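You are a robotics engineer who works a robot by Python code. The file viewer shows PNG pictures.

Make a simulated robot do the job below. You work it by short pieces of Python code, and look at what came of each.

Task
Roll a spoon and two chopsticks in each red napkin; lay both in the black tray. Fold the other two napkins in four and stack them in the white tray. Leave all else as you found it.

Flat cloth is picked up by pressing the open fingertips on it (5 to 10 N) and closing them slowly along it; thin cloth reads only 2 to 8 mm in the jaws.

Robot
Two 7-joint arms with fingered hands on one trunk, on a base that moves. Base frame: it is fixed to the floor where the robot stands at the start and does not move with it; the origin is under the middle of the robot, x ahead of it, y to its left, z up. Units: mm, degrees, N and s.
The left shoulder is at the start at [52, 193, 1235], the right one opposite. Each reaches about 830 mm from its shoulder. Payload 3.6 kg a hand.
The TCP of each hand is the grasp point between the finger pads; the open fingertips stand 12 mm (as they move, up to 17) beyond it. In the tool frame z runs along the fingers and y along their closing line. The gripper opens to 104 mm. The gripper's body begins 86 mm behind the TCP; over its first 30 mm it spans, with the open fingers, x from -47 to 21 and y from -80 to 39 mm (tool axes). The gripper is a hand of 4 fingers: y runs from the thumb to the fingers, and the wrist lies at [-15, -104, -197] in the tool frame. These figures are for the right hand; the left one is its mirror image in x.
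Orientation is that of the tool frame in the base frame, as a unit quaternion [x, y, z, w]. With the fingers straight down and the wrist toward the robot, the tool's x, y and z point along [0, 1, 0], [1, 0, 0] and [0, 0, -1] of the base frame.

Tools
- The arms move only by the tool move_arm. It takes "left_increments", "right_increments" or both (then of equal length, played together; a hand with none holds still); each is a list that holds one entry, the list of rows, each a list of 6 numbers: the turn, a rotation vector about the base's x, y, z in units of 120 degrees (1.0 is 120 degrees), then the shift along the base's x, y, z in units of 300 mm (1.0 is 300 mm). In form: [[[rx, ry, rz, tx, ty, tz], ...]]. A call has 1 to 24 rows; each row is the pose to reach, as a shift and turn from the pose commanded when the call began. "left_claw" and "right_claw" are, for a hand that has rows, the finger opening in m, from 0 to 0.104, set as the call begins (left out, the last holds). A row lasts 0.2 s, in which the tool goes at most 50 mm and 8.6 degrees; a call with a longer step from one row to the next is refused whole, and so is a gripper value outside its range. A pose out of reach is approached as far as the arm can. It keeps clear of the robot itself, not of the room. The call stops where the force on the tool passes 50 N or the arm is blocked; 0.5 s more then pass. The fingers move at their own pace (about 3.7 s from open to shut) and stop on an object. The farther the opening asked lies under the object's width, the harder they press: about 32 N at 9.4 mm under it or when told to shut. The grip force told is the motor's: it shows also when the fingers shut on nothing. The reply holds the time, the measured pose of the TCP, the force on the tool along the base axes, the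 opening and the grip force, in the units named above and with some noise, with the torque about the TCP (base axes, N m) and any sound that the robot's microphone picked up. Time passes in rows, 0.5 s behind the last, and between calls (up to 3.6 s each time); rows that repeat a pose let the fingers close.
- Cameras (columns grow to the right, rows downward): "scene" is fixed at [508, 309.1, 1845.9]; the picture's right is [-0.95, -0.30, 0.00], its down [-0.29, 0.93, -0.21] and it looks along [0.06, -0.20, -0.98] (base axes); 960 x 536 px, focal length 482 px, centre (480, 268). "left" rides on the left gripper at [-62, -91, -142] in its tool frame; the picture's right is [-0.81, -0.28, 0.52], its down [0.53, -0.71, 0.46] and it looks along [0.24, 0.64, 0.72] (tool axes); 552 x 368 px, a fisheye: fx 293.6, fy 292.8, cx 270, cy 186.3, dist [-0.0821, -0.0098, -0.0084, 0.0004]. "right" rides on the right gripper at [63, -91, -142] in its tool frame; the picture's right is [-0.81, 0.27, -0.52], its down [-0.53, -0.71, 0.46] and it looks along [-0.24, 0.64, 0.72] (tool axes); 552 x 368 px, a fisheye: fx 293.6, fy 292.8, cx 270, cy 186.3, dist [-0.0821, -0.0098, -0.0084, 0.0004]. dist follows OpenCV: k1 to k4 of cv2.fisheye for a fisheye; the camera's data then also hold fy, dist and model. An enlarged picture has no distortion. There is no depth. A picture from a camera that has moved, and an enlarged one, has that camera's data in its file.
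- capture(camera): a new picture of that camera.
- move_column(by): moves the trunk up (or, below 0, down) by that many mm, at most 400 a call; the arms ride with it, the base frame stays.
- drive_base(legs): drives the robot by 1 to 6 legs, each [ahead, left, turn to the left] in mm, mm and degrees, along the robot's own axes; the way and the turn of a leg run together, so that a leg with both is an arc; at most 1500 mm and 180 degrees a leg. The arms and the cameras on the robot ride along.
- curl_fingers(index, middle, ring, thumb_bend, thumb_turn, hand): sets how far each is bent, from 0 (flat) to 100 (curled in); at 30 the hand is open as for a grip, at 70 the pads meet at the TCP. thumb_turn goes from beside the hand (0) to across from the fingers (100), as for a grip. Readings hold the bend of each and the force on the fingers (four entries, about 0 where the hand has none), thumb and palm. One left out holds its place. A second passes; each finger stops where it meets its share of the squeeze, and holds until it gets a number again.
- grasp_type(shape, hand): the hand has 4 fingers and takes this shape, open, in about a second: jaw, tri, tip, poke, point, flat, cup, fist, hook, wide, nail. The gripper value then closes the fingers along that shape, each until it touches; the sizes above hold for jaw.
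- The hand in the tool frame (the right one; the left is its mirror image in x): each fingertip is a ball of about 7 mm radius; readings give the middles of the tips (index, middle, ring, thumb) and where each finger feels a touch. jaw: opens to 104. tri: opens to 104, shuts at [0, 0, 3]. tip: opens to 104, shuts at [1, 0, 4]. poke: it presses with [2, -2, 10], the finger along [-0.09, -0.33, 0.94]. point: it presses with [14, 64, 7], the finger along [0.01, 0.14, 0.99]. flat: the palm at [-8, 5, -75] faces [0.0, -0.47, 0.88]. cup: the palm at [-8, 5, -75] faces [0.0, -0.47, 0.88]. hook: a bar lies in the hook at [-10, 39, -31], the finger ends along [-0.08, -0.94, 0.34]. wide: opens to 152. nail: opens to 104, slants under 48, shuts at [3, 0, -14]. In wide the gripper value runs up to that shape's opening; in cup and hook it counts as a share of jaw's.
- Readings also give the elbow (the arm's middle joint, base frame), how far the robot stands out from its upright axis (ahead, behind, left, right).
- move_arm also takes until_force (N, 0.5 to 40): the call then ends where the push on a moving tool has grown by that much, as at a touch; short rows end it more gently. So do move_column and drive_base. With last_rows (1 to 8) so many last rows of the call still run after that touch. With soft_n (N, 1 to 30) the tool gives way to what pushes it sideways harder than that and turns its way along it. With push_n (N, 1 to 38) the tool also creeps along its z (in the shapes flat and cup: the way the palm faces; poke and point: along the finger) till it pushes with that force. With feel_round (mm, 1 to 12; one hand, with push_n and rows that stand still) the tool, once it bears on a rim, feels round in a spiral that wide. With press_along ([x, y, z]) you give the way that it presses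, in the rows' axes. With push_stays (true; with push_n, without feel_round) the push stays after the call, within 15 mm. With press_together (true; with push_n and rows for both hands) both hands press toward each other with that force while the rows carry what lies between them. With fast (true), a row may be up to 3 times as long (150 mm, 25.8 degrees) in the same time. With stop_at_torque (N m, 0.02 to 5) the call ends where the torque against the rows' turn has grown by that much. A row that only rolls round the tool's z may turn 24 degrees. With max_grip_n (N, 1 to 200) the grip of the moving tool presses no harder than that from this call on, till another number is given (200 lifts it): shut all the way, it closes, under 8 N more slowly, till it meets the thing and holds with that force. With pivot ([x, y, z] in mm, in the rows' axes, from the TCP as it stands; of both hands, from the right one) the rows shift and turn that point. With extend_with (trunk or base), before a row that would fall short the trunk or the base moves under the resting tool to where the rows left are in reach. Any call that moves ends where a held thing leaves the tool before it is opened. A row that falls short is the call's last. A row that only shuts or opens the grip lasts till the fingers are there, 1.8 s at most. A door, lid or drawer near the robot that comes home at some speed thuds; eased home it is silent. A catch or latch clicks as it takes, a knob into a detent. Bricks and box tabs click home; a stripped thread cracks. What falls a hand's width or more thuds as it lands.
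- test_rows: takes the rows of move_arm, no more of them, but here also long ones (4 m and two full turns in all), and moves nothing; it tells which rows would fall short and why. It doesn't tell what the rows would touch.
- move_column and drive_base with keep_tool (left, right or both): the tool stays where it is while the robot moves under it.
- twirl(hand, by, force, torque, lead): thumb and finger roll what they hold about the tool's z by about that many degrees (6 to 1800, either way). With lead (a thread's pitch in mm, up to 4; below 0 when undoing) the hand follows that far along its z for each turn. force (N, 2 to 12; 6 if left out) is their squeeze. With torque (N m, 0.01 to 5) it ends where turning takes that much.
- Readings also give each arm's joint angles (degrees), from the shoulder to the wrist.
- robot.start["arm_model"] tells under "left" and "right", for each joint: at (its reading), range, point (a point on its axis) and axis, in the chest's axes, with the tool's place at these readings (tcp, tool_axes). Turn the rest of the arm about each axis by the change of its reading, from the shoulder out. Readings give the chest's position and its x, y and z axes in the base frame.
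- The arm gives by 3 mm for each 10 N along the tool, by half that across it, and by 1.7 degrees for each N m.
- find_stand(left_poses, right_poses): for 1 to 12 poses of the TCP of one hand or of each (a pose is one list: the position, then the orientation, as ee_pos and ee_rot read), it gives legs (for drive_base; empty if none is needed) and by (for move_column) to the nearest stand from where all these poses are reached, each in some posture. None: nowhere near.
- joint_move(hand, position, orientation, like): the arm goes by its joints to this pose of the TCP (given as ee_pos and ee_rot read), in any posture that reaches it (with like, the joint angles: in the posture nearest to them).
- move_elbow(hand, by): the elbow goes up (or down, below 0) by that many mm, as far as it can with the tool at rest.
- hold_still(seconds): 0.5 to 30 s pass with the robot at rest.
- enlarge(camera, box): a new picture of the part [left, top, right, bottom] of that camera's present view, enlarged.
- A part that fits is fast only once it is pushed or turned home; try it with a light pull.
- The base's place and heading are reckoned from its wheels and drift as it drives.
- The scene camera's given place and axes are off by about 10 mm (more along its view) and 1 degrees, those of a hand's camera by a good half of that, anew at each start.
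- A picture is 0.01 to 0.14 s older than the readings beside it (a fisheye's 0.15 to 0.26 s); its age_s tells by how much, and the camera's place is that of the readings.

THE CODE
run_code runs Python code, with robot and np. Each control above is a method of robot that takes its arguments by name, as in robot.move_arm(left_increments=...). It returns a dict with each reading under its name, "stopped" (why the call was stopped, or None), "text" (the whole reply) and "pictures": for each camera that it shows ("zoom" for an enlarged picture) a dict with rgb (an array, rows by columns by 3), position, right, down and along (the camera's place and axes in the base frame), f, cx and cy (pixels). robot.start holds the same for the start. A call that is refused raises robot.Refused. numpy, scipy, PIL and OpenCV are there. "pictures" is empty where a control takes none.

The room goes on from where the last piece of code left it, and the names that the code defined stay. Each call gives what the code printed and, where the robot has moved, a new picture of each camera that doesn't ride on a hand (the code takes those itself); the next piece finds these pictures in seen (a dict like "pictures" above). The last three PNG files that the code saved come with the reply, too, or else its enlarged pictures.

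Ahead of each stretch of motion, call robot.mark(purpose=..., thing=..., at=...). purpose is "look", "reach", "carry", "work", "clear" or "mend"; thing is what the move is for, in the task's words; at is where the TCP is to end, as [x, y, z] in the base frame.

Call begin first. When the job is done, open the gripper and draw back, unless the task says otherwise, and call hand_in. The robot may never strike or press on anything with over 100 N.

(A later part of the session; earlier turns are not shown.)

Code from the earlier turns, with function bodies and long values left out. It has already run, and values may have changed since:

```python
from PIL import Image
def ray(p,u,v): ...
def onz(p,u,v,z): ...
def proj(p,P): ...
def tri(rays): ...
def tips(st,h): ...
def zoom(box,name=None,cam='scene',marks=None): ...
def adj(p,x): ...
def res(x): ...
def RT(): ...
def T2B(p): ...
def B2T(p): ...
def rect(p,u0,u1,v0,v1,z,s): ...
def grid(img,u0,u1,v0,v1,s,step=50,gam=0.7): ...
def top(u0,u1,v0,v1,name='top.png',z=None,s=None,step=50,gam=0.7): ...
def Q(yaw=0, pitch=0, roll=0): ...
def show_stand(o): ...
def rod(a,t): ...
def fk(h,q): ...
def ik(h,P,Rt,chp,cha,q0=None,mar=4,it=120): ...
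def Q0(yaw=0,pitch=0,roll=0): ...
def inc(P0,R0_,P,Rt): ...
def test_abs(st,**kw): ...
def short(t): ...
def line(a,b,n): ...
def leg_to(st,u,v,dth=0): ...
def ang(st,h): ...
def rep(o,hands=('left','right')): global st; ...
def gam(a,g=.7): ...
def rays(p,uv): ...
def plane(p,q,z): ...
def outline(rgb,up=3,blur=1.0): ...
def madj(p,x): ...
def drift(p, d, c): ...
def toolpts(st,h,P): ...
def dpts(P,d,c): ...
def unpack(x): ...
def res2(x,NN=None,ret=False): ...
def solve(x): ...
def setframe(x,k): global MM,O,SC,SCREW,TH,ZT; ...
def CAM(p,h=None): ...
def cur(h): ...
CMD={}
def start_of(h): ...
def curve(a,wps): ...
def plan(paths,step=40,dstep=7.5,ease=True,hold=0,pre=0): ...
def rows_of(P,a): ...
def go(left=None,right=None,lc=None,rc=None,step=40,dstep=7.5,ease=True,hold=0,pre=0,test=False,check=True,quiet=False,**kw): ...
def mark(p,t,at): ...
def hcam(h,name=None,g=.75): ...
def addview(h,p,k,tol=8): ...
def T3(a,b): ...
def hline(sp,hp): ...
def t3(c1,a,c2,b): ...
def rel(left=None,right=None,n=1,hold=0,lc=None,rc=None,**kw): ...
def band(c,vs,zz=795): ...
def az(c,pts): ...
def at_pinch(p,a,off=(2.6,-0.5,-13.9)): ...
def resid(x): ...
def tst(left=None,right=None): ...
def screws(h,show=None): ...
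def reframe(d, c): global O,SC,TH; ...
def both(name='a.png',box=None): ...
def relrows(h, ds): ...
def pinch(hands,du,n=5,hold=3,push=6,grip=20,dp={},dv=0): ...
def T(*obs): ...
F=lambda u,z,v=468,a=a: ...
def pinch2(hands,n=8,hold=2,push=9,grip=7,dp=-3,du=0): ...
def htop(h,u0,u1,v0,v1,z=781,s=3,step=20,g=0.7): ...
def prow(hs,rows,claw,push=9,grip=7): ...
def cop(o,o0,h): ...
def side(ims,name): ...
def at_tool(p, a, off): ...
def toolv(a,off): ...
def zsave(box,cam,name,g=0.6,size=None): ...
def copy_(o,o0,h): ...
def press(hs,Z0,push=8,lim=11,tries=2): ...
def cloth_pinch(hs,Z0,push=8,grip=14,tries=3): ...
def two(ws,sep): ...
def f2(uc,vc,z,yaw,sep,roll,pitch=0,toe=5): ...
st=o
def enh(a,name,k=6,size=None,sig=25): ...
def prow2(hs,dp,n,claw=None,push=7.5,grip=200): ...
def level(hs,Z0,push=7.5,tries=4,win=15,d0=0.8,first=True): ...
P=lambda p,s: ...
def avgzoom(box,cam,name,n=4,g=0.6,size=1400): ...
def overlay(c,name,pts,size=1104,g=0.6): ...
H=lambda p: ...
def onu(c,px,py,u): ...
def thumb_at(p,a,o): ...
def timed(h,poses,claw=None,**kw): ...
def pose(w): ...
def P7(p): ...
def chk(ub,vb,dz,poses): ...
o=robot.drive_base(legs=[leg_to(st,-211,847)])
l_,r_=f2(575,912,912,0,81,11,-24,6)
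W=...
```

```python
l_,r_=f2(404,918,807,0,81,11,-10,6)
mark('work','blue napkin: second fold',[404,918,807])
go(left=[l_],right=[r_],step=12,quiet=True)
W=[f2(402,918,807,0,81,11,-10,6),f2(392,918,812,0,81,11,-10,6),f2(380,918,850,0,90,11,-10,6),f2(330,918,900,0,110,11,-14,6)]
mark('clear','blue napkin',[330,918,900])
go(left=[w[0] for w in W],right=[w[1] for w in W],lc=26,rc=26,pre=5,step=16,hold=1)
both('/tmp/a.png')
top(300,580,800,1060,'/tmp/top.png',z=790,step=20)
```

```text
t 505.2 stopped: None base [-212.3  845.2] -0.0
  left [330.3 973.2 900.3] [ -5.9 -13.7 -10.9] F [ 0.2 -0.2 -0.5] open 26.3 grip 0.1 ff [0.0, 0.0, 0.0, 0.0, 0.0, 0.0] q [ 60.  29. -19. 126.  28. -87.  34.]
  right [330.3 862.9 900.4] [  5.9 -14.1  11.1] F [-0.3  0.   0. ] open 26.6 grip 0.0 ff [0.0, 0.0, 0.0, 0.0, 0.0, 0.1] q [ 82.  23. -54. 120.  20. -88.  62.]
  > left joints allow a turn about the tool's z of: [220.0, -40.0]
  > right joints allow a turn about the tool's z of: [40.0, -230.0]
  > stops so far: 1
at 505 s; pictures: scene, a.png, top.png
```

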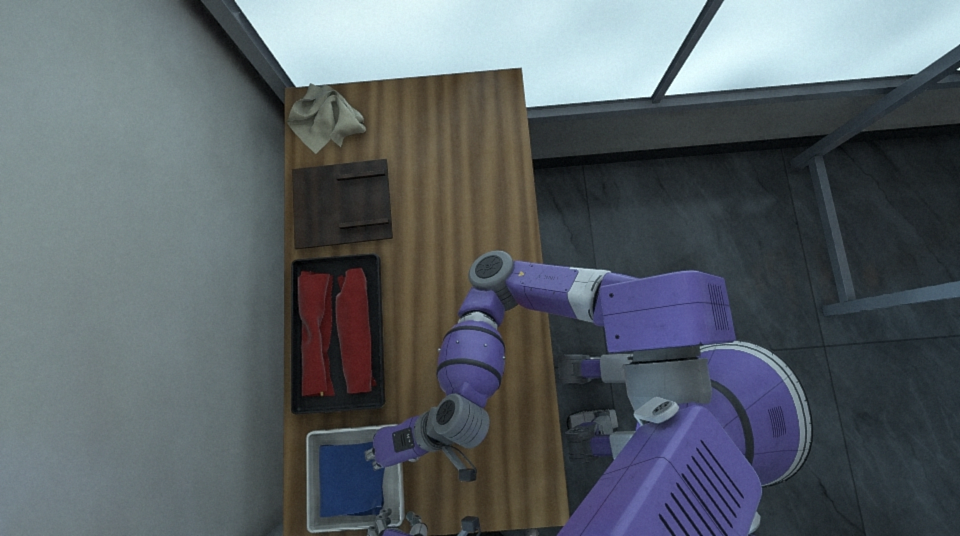

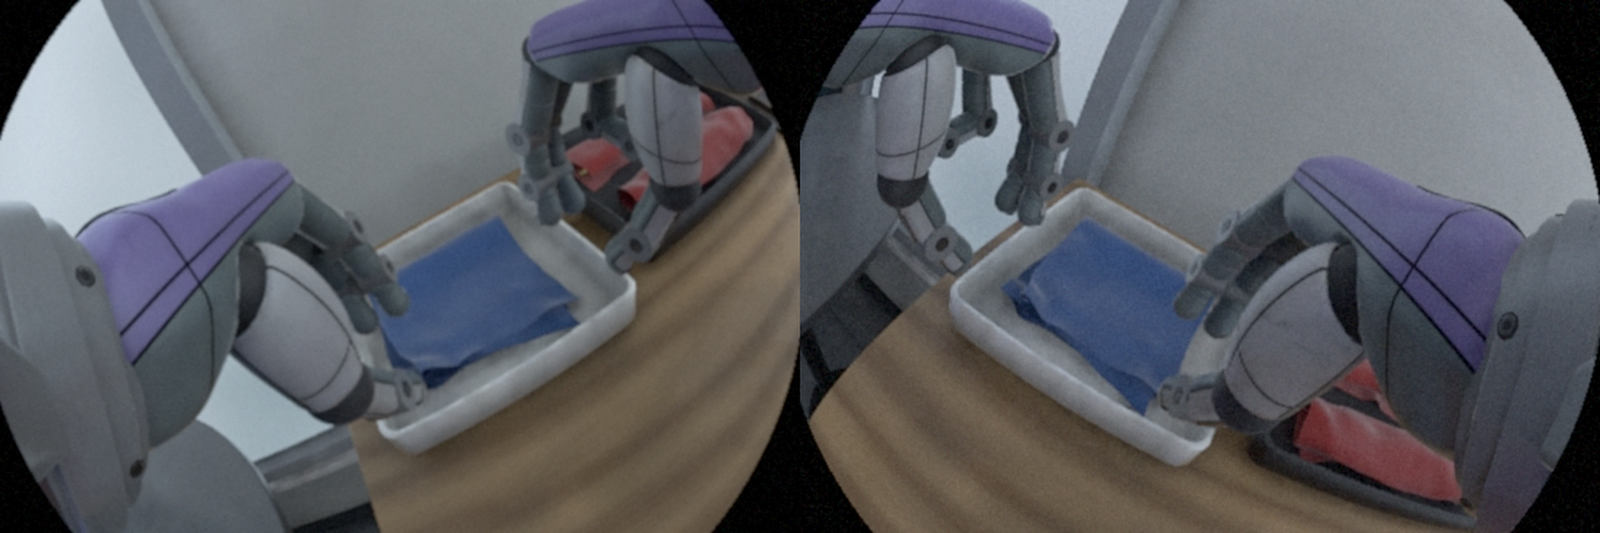

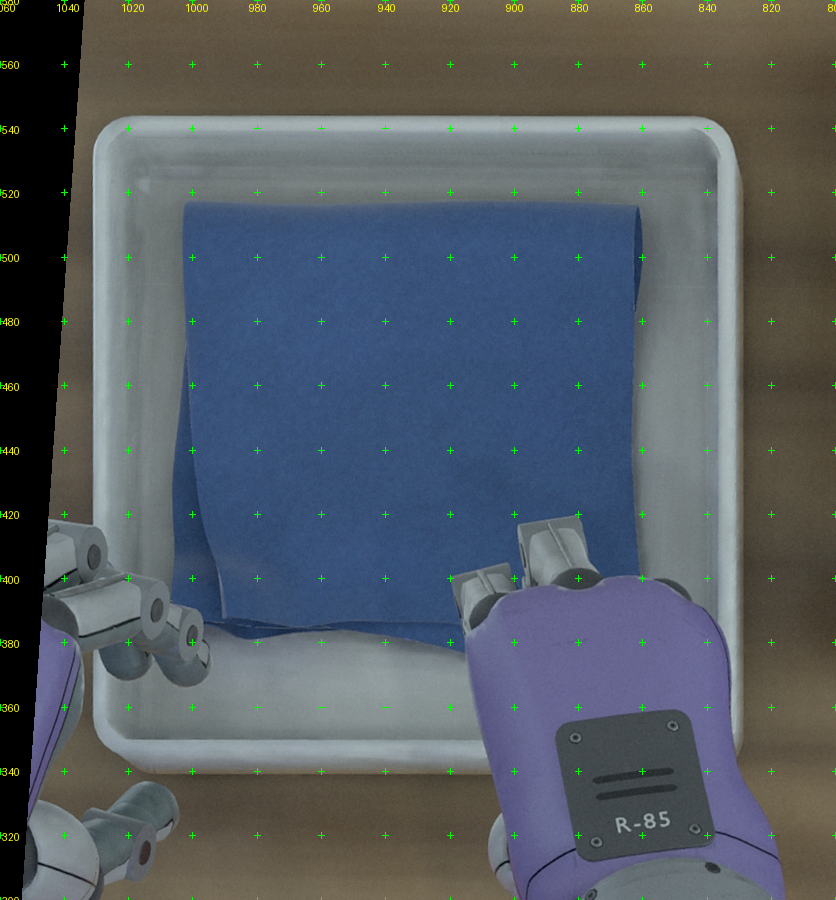

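```python
Z=avgzoom([280,75,380,160],'scene','/tmp/z.png',n=8,g=0.6,size=1400)
top(360,620,-40,240,'/tmp/top.png',z=785,step=20)
print(st['trunk travel left (down, up)'])
```

```text
[-337.0, 199.0]
at 505 s; pictures: z.png, top.png
```

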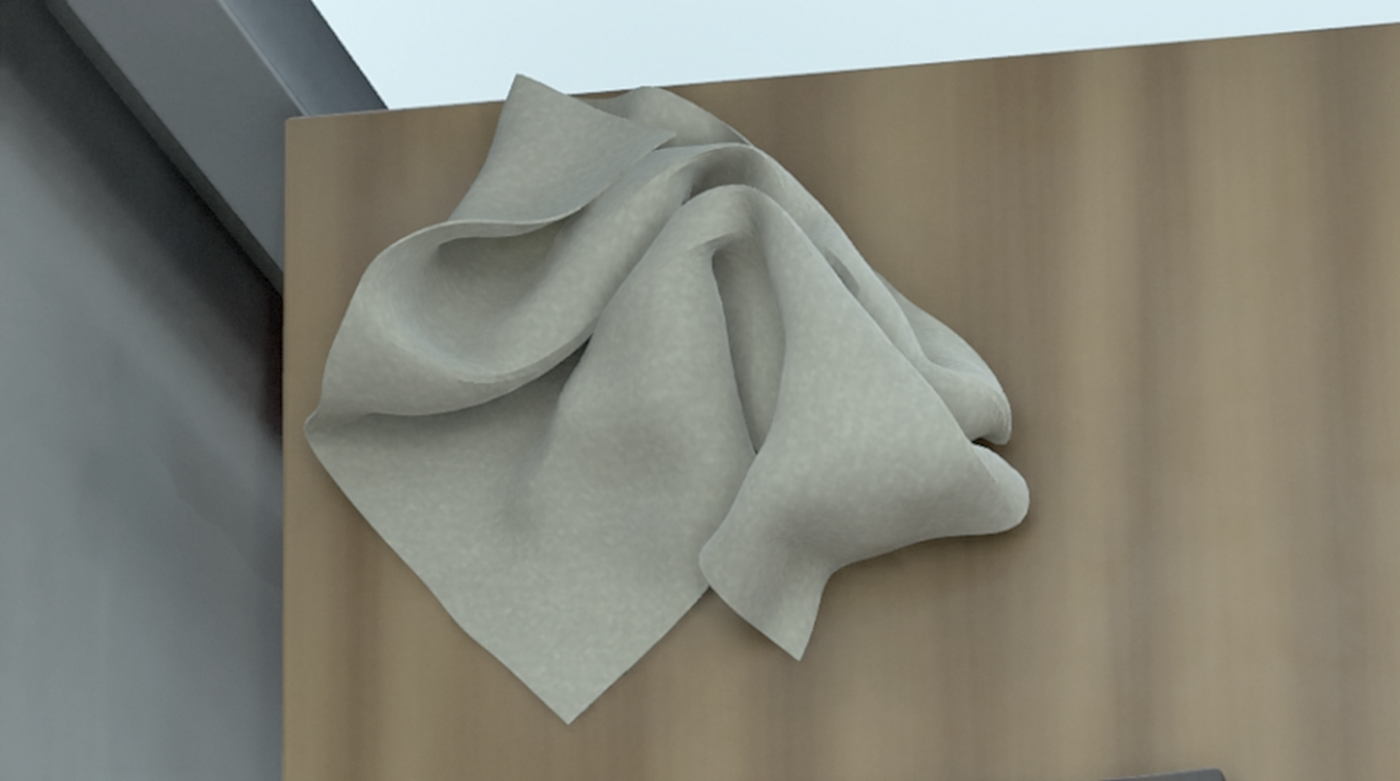

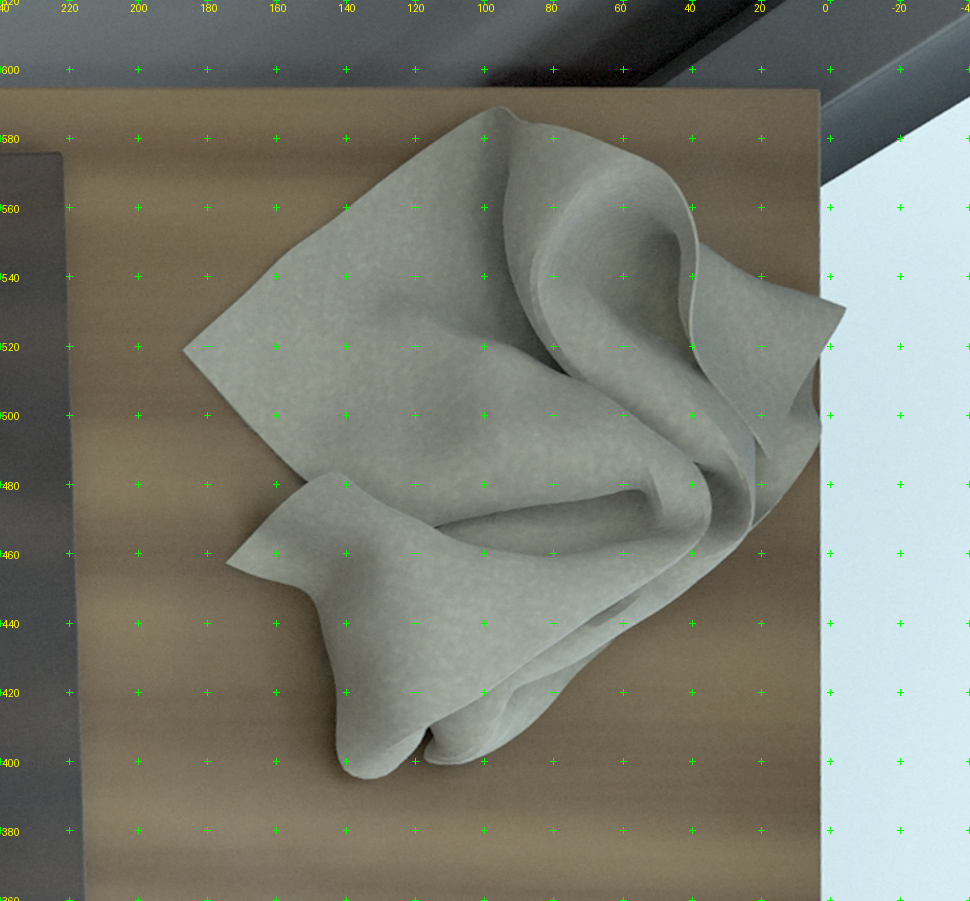

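```python
PS=[([360,640,900,-6,-14,-11],[517,140,796,0,0,0]),([360,640,900,-6,-14,-11],[480,150,1000,0,-5,0]),([360,640,900,-6,-14,-11],[400,300,1200,20,-20,0])]
print(chk(-185,500,0,PS))
mark('reach','beige napkin',[517,150,860])
o=robot.drive_base(legs=[leg_to(st,-188,500)]);rep(o);CMD.clear()
r1=screws('right');r2=screws('left')
go(right=[[440,300,895,2,-7,4],[514,140,850,0,0,0]],test=True)
```

```text
[' l e0 a0.0 q4 126 q6 -85 | r e0 a0.0 q4 55 q6 -56 |', ' l e0 a0.0 q4 126 q6 -85 | r e0 a0.0 q4 79 q6 -81 |', ' l e0 a0.0 q4 126 q6 -85 | r e0 a0.0 q4 98 q6 -95 |']
t 509.0 stopped: None base [-187.5  504.5] -0.3
  left [352.8 632.6 900.3] [ -6.1 -13.7 -10.9] F [ 0.1 -0.3 -0.3] open 26.3 grip 0.0 ff [0.1, 0.0, 0.0, 0.0, 0.0, 0.1] q [ 60.  29. -19. 126.  28. -87.  34.]
  right [352.5 522.6 900.3] [  5.8 -14.   11. ] F [-0.7 -0.1 -0.4] open 26.6 grip 0.1 ff [0.0, 0.0, 0.0, 0.0, 0.1, 0.1] q [ 82.  23. -54. 120.  20. -88.  62.]
  > stops so far: 1
right seen - told [9.7 3.2 0. ] score 8.6 at [ 317.   482.2 1012.9]
left seen - told [0.9 7.4 0. ] score 9.1 at [ 318.   673.  1013.2]
12 rows: every row is in reach
at 509 s; pictures: scene, 1701_zoom.png, 1702_zoom.png
```

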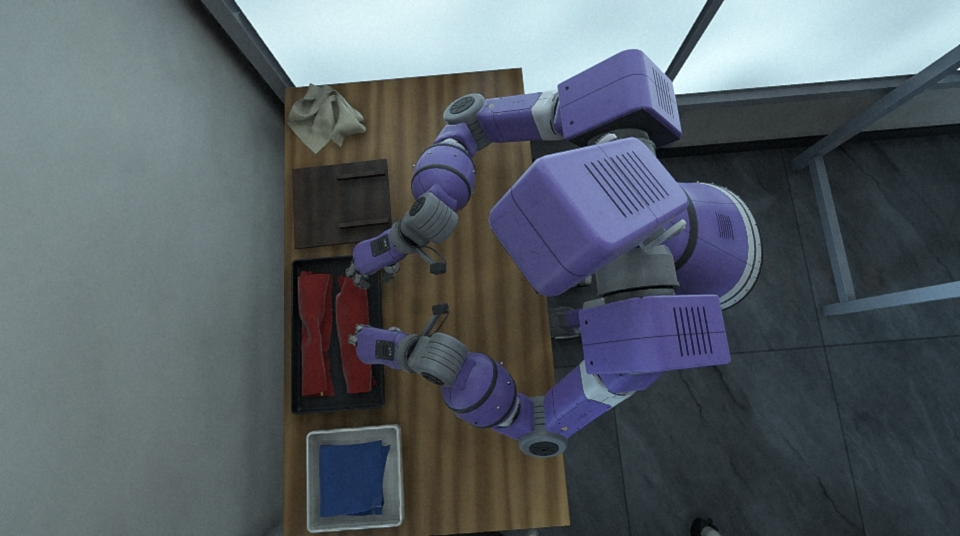

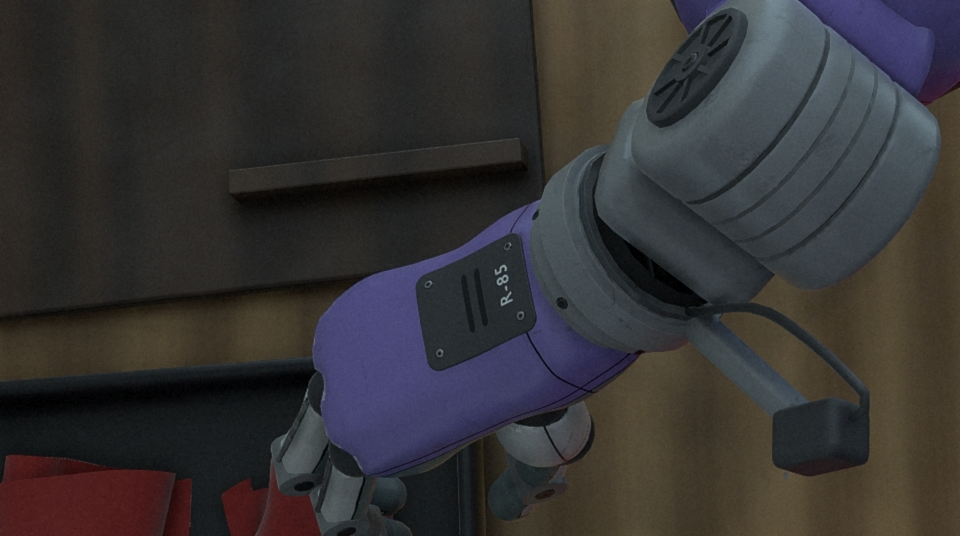

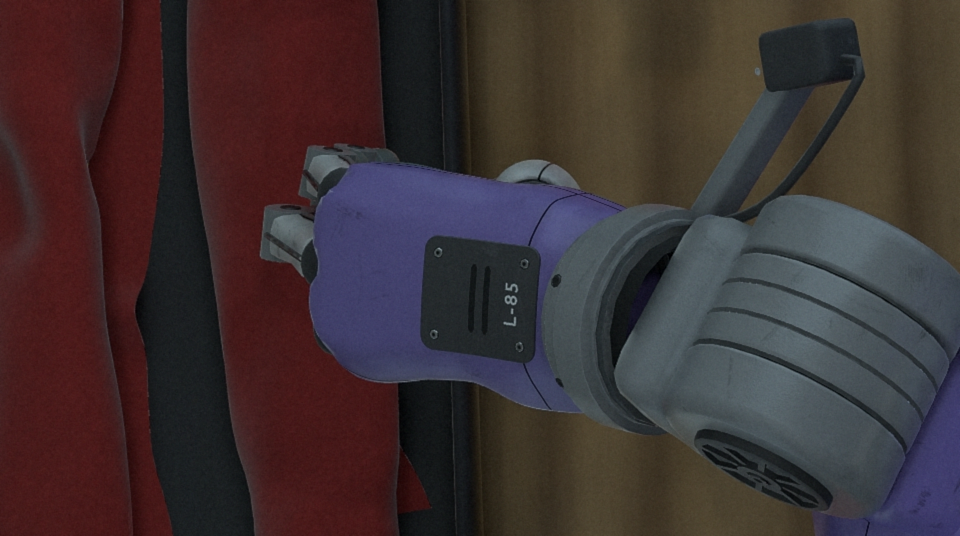

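```python
mark('reach','beige napkin',[514,142,850])
go(right=[[440,300,895,2,-7,4],[514,142,850,0,0,0]],rc=30,hold=1)
side([htop('right',440,600,80,220,z=782,s=5,step=10)],'/tmp/h.png')
Image.fromarray(gam(robot.capture(camera='right')['pictures']['right']['rgb'],.7)).resize((1104,736),Image.LANCZOS).save('/tmp/r.png')
r=screws('right','/tmp/sc.png');print(st['right_elbow'],B2T(st['right_elbow']),tips(st,'right'))
```

```text
t 511.8 stopped: None base [-187.5  504.3] -0.3
  right [514.  141.6 849.5] [ 0.1 -0.1  0.1] F [ 0.1  0.5 -0.3] open 30.2 grip 0.0 ff [0.0, 0.1, 0.0, 0.0, 0.0, 0.0] q [ 94.  40. -41.  57.  53. -64.   4.]
  > right joints allow a turn about the tool's z of: [80.0, -30.0]
  > stops so far: 1
right seen - told [-3.3 12.6  0. ] score 5.1 at [502.8 128.1 973.1]
[709.0, -251.0, 1007.0] [ 122.2  129.7 1007. ] [[1086.6  -82.   845.3]
 [1093.6  -98.4  845.6]
 [1072.7 -123.8  904.1]
 [1048.6 -106.1  846.4]]
at 512 s; pictures: scene, h.png, r.png, sc.png
```

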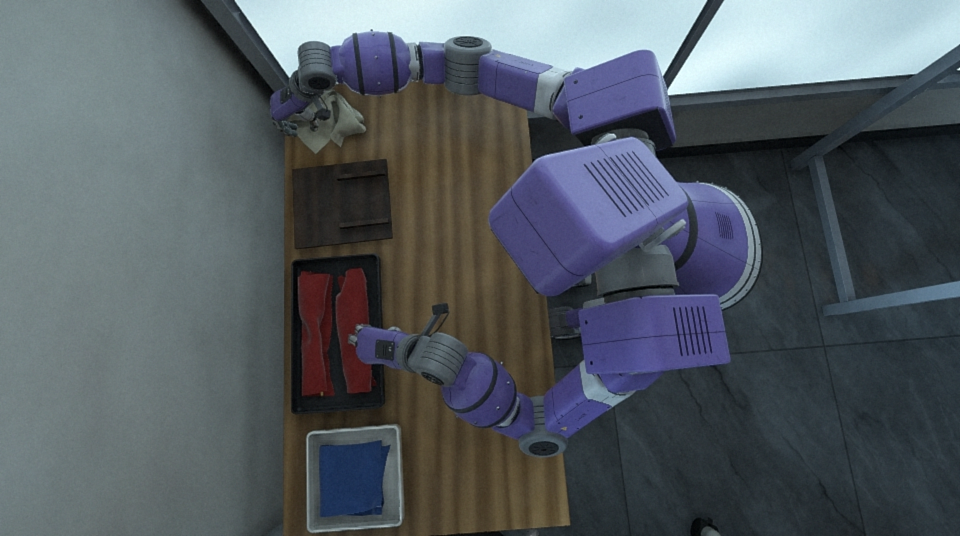

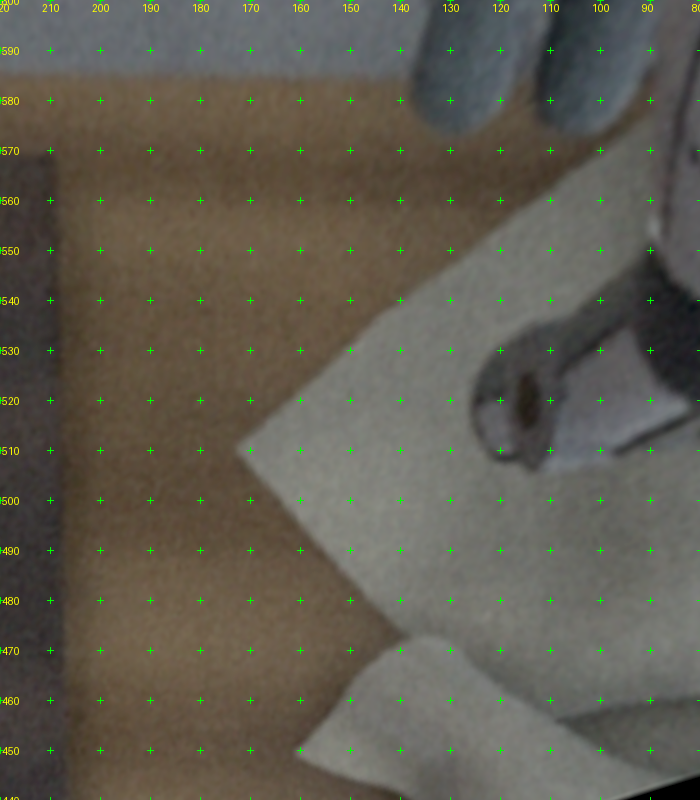

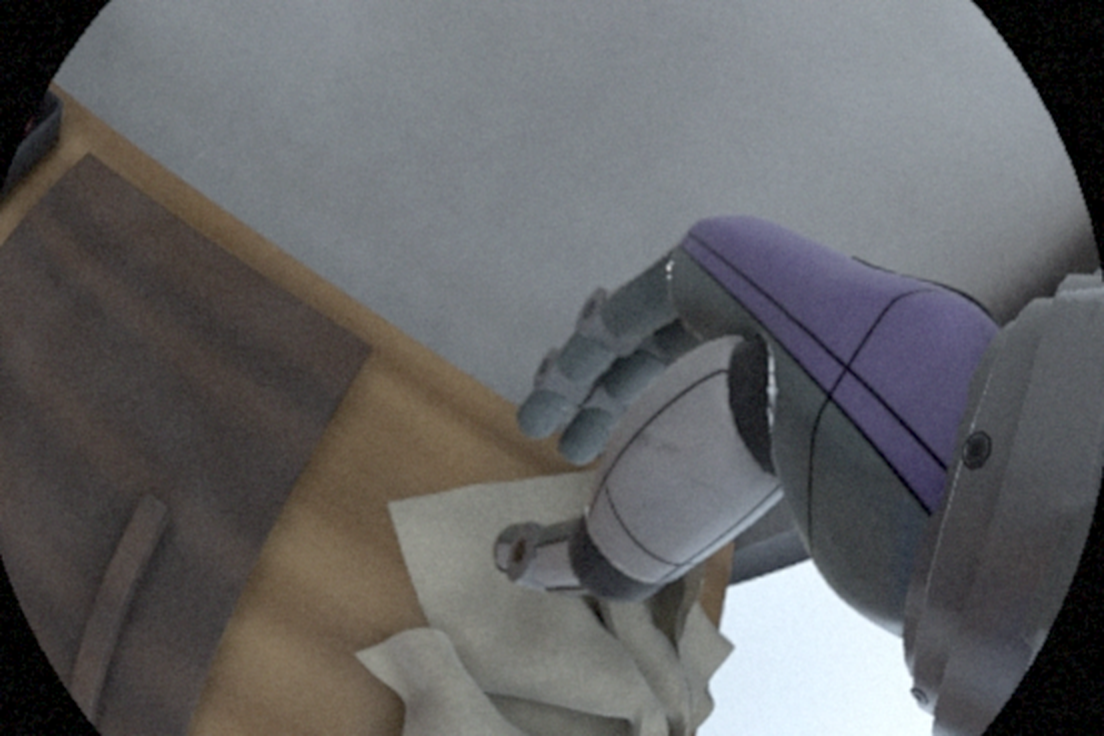

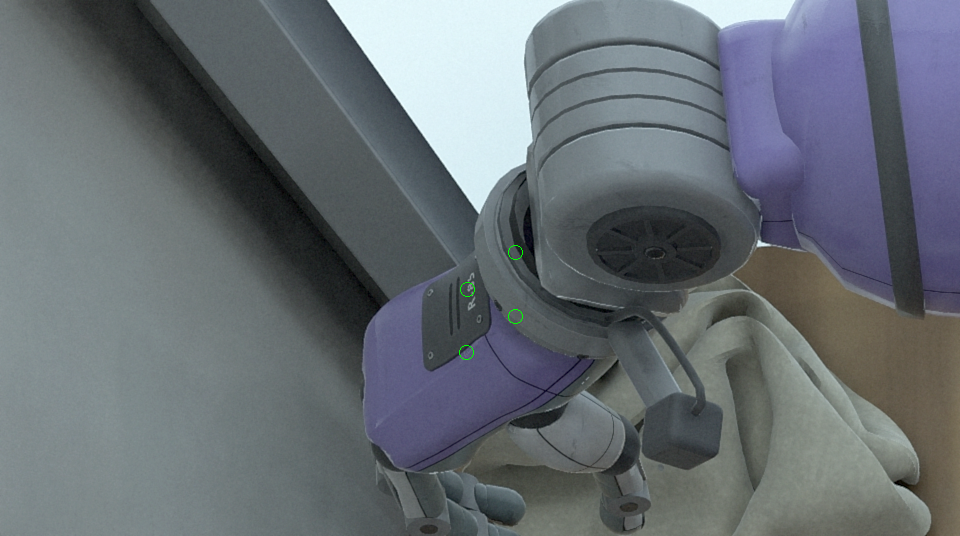

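```python
mark('reach','beige napkin corner',[510,137,793])
Z0=go(right=[[510,137,797,0,0,0]],step=18,hold=2)
mark('work','pinch the beige napkin corner',[510,137,792])
o=cloth_pinch(['right'],Z0,push=8,grip=14)
avgzoom([170,160,390,330],'right','/tmp/r.png',size=1000,g=.7);
```

```text
t 513.1 stopped: None base [-187.5  504.3] -0.3
  right [510.2 136.7 796.8] [ 0.1 -0.2 -0. ] F [-0.   0.2 -0.1] open 30.2 grip 0.0 ff [0.0, 0.0, 0.0, 0.0, 0.0, 0.0] q [ 90.  39. -43.  54.  54. -57.   3.]
  > right joints allow a turn about the tool's z of: [80.0, -30.0]
  > stops so far: 1
t 514.1 stopped: None base [-187.5  504.3] -0.3
  right [510.1 137.2 792.1] [ 0.1 -0.3  0.1] F [-0.4 -0.8  7.7] open 31.0 grip 0.0 ff [0.0, 0.0, 0.0, 0.0, 0.2, 0.1] q [ 90.  39. -43.  53.  54. -56.   3.]
  > right joints allow a turn about the tool's z of: [70.0, -20.0]
  > stops so far: 1
right [-0.01, 0.04, 0.0] [[8.8, 21.4, 4.2], [-9.0, 21.9, 3.9], [-25.0, -6.7, -54.6], [0.2, -22.8, 3.1]] None
right cop -3.1 7.8 p 0.0
t 517.7 stopped: None base [-187.5  504.3] -0.3
  right [510.2 135.8 792.2] [ 0.1 -0.3  0. ] F [-1.1 -2.1  7.7] open 0.0 grip 13.6 ff [0.0, 0.0, 0.0, 0.0, 0.0, 0.0] q [ 90.  39. -43.  53.  54. -56.   3.]
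  > right joints allow a turn about the tool's z of: [80.0, -20.0]
  > stops so far: 1
right [-0.03, 0.02, 0.02] [[10.2, 1.1, 3.4], [-7.5, -2.9, 3.4], [-24.3, -5.3, -66.0], [1.1, -3.4, 2.2]] None
at 518 s; pictures: scene, r.png
```

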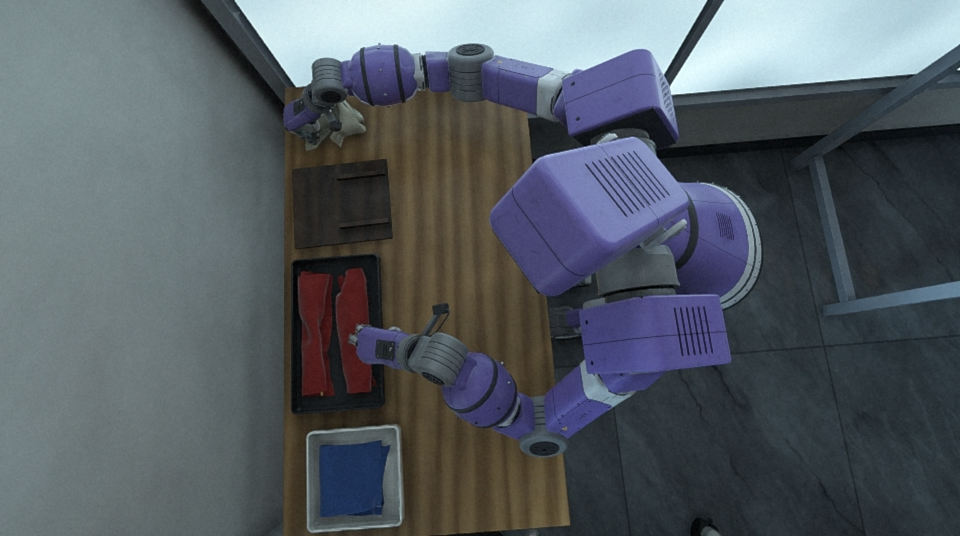

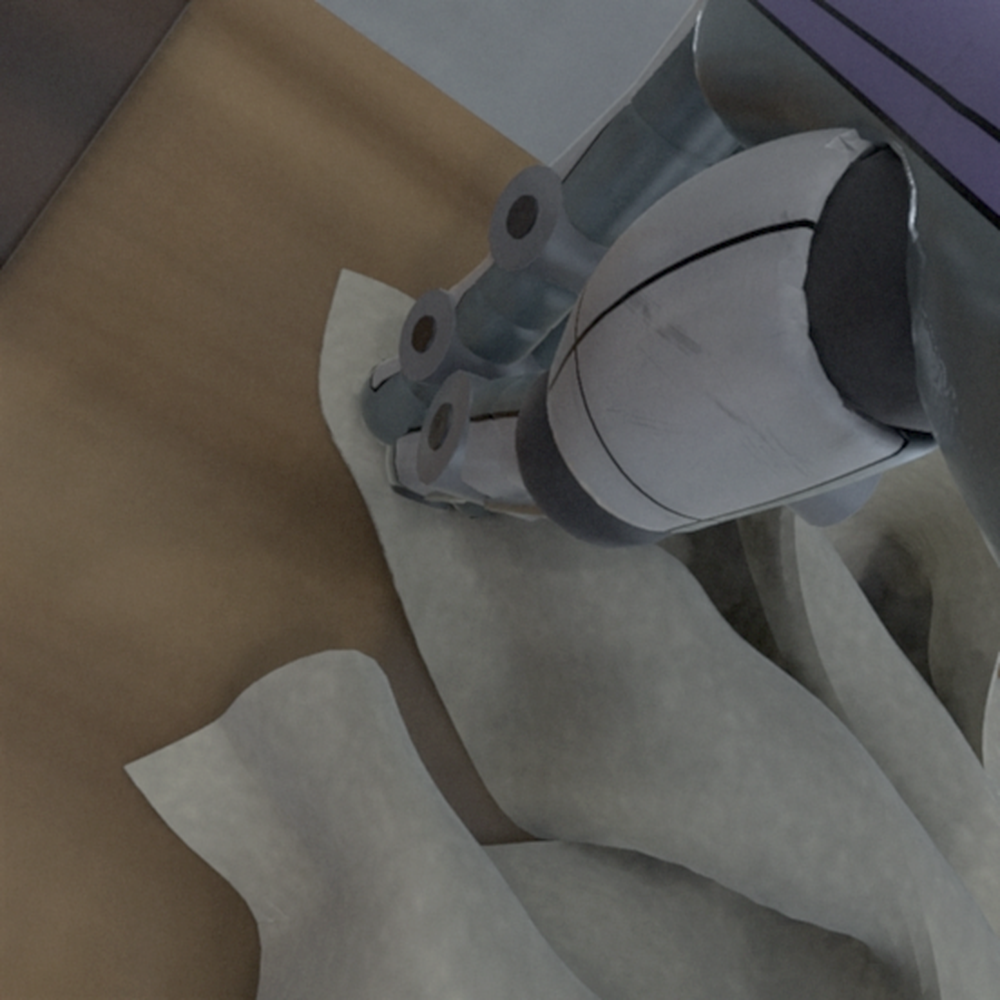

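```python
mark('mend','beige napkin: pinch missed, go to the arched corner',[462,138,835])
CMD.clear()
go(right=[[509,136,810,0,0,0],[490,138,832,0,0,0],[458,138,835,0,0,0]],rc=46,step=14,hold=2)
side([htop('right',390,560,60,200,z=784,s=5,step=10)],'/tmp/h.png')
ZR=avgzoom([120,180,380,368],'right','/tmp/r.png',size=1100,g=.7);
Z=avgzoom([280,75,380,160],'scene','/tmp/z.png',n=4,g=0.6,size=1200)
```

```text
t 519.6 stopped: None base [-187.5  504.3] -0.3
  right [457.1 138.4 830.7] [0.1 0.2 0. ] F [0.6 0.3 0.1] open 43.9 grip 0.0 ff [0.0, 0.0, 0.1, 0.0, 0.0, 0.0] q [ 83.  50. -40.  77.  54. -65.  14.]
  > right joints allow a turn about the tool's z of: [110.0, -60.0]
  > stops so far: 1
at 520 s; pictures: scene, h.png, r.png, z.png
```

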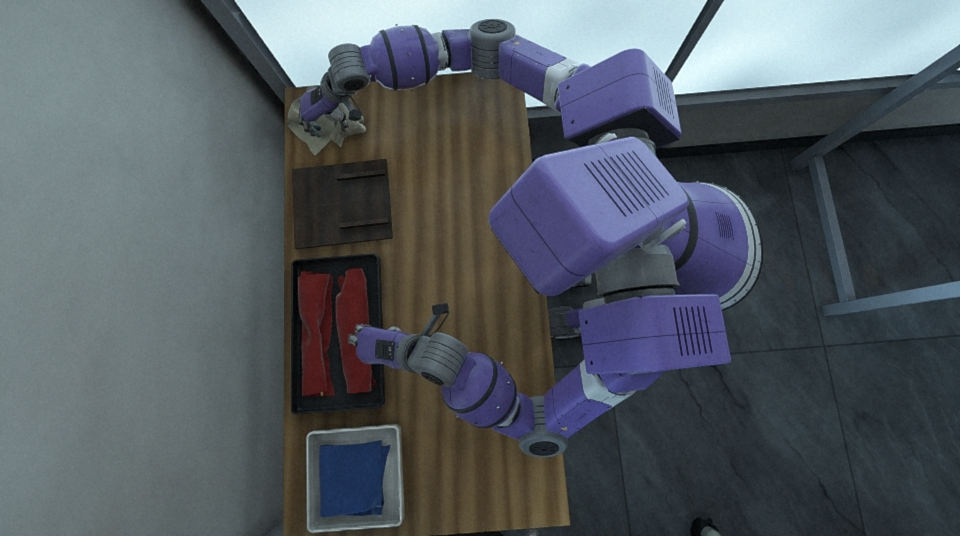

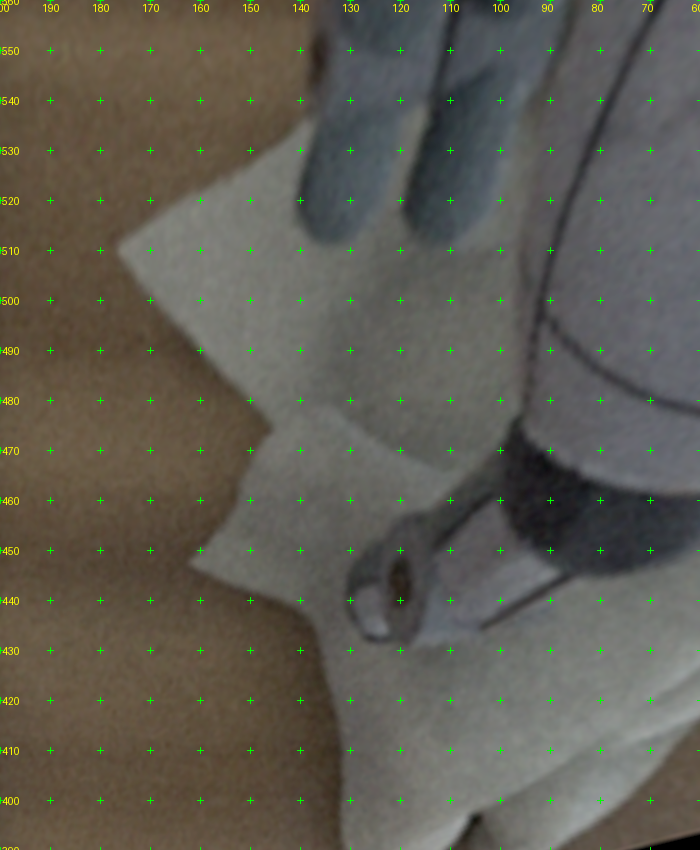

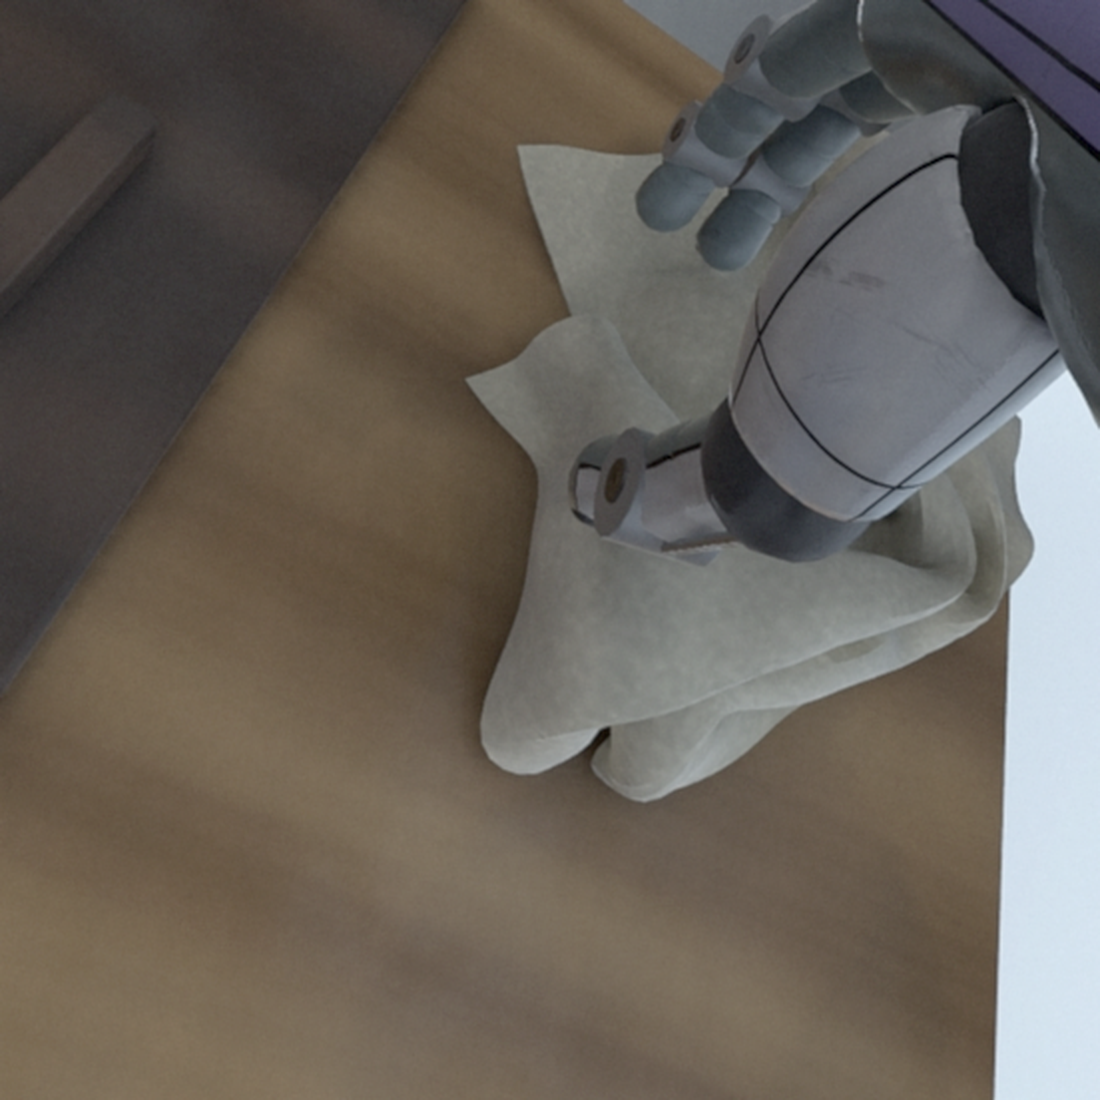

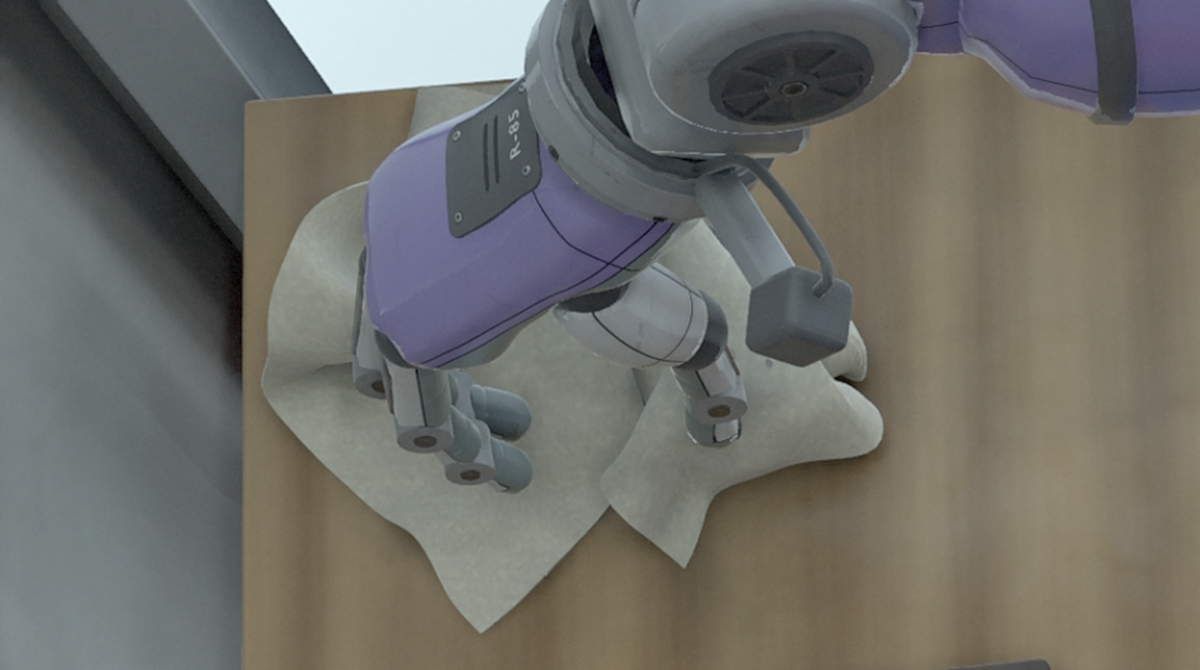

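```python
print(B2T(st['right_elbow']))
mark('reach','beige napkin corner',[456,138,795])
go(right=[[456,138,795,0,0,0]],step=18,quiet=True)
mark('work','pinch the beige napkin corner',[456,138,795])
o=timed('right',[[456,138,795,0,0,0]]*6,claw=0,max_grip_n=14);print(o['right_fingertips'],o['right_bend'])
avgzoom([170,160,390,330],'right','/tmp/r.png',size=1000,g=.7);
Z=avgzoom([280,75,380,160],'scene','/tmp/z.png',n=4,g=0.6,size=1200)
```

```text
[ 68.8  86.  989. ]
t 523.9 stopped: None base [-187.5  504.3] -0.3
  right [456.4 138.5 795.5] [0.1 0.2 0.1] F [-0.8  0.2  2.5] open 0.0 grip 13.6 ff [0.0, 0.1, 0.0, 0.0, 0.1, 0.1] q [ 80.  49. -40.  74.  53. -60.  13.]
  > right joints allow a turn about the tool's z of: [100.0, -50.0]
  > stops so far: 1
[[8.7, 2.4, 4.7], [-10.3, 2.8, 4.3], [-24.7, -4.3, -64.4], [-1.6, -9.1, 4.5]] [70.0, 71.0, 100.0, 70.0, 100.0]
at 524 s; pictures: scene, r.png, z.png
```

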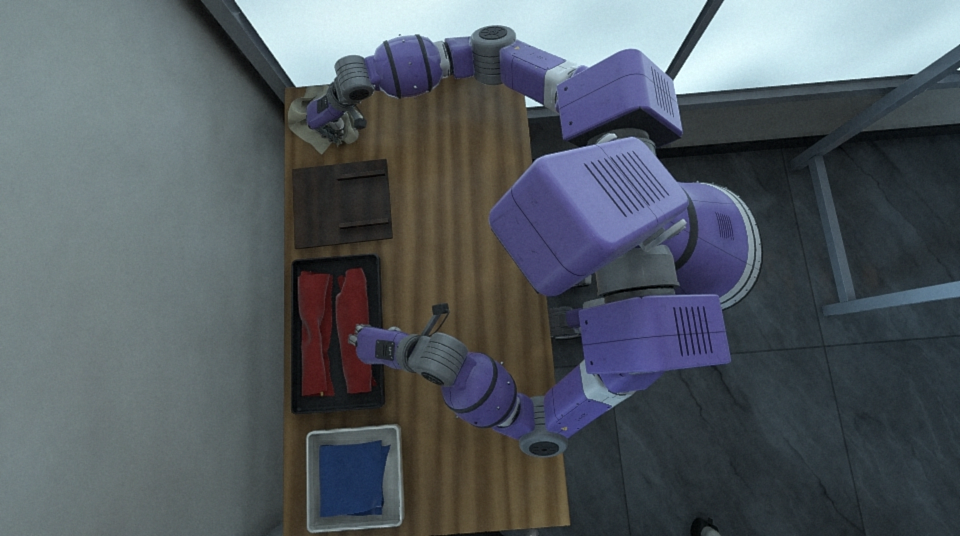

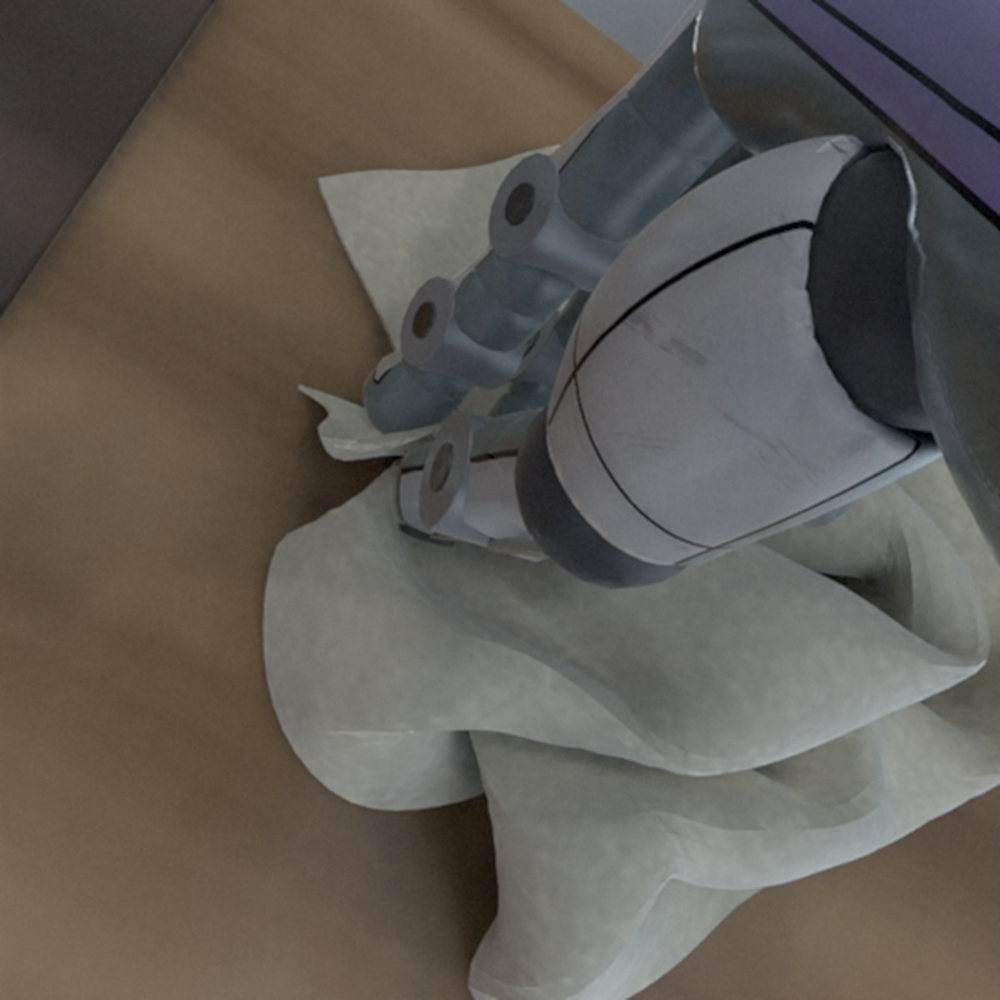

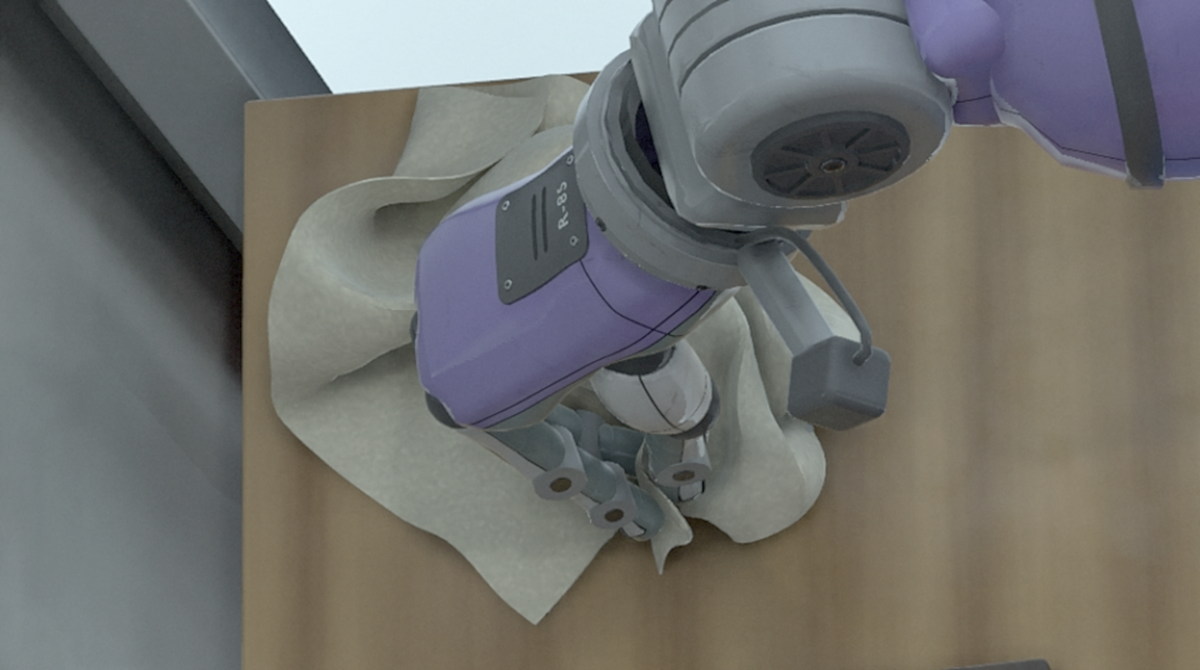

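```python
mark('carry','beige napkin: lift by its corner',[455,160,1210])
go(right=[[456,139,830,0,0,0],[458,150,950,0,-6,0],[455,165,1085,0,-12,0]],step=32)
print(B2T(st['right_elbow']),st['right_fingertips'])
o=robot.move_column(by=125);rep(o);CMD.clear();print(B2T(st['right_elbow']),st['right_fingertips'])
Image.fromarray(gam(robot.capture(camera='right')['pictures']['right']['rgb'],.7)).resize((1104,736),Image.LANCZOS).save('/tmp/r.png')
Image.fromarray(gam(robot.capture(camera='left')['pictures']['left']['rgb'],.7)).resize((1104,736),Image.LANCZOS).save('/tmp/l.png')
```

```text
t 526.6 stopped: None base [-187.5  504.3] -0.3
  right [ 455.5  165.4 1084.5] [ -0.5 -12.1   0.3] F [-0.4  0.1 -0.5] open 0.0 grip 13.7 ff [0.0, 0.0, 0.0, 0.1, 0.1, 0.1] q [107.  51. -36.  87.  56. -85.  19.]
  > right joints allow a turn about the tool's z of: [120.0, -70.0]
  > stops so far: 1
[  97.5   82.4 1073. ] [[8.7, 2.4, 4.7], [-10.3, 2.8, 4.3], [-24.7, -4.3, -64.4], [-2.3, -8.1, 3.7]]
t 528.9 stopped: None base [-187.5  504.3] -0.3
  left [ 352.9  632.1 1023.5] [ -6.1 -13.6 -11. ] F [ 0.2 -0.2 -0.6] open 26.3 grip 0.0 ff [0.0, 0.1, 0.1, 0.0, 0.0, 0.1] q [ 51.  27. -19. 120.  28. -84.  31.]
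  right [ 455.8  165.4 1207.9] [ -0.4 -11.7   0.2] F [-0.1 -0.4  0. ] open 0.0 grip 13.8 ff [0.0, 0.0, 0.1, 0.1, 0.0, 0.0] q [ 93.  40. -24.  78.  44. -89.  10.]
  > stops so far: 1
[ 103.2  122.  1183. ] [[8.7, 2.4, 4.7], [-10.3, 2.8, 4.3], [-24.7, -4.3, -64.4], [-2.3, -8.1, 3.7]]
at 530 s; pictures: scene, r.png, l.png
```

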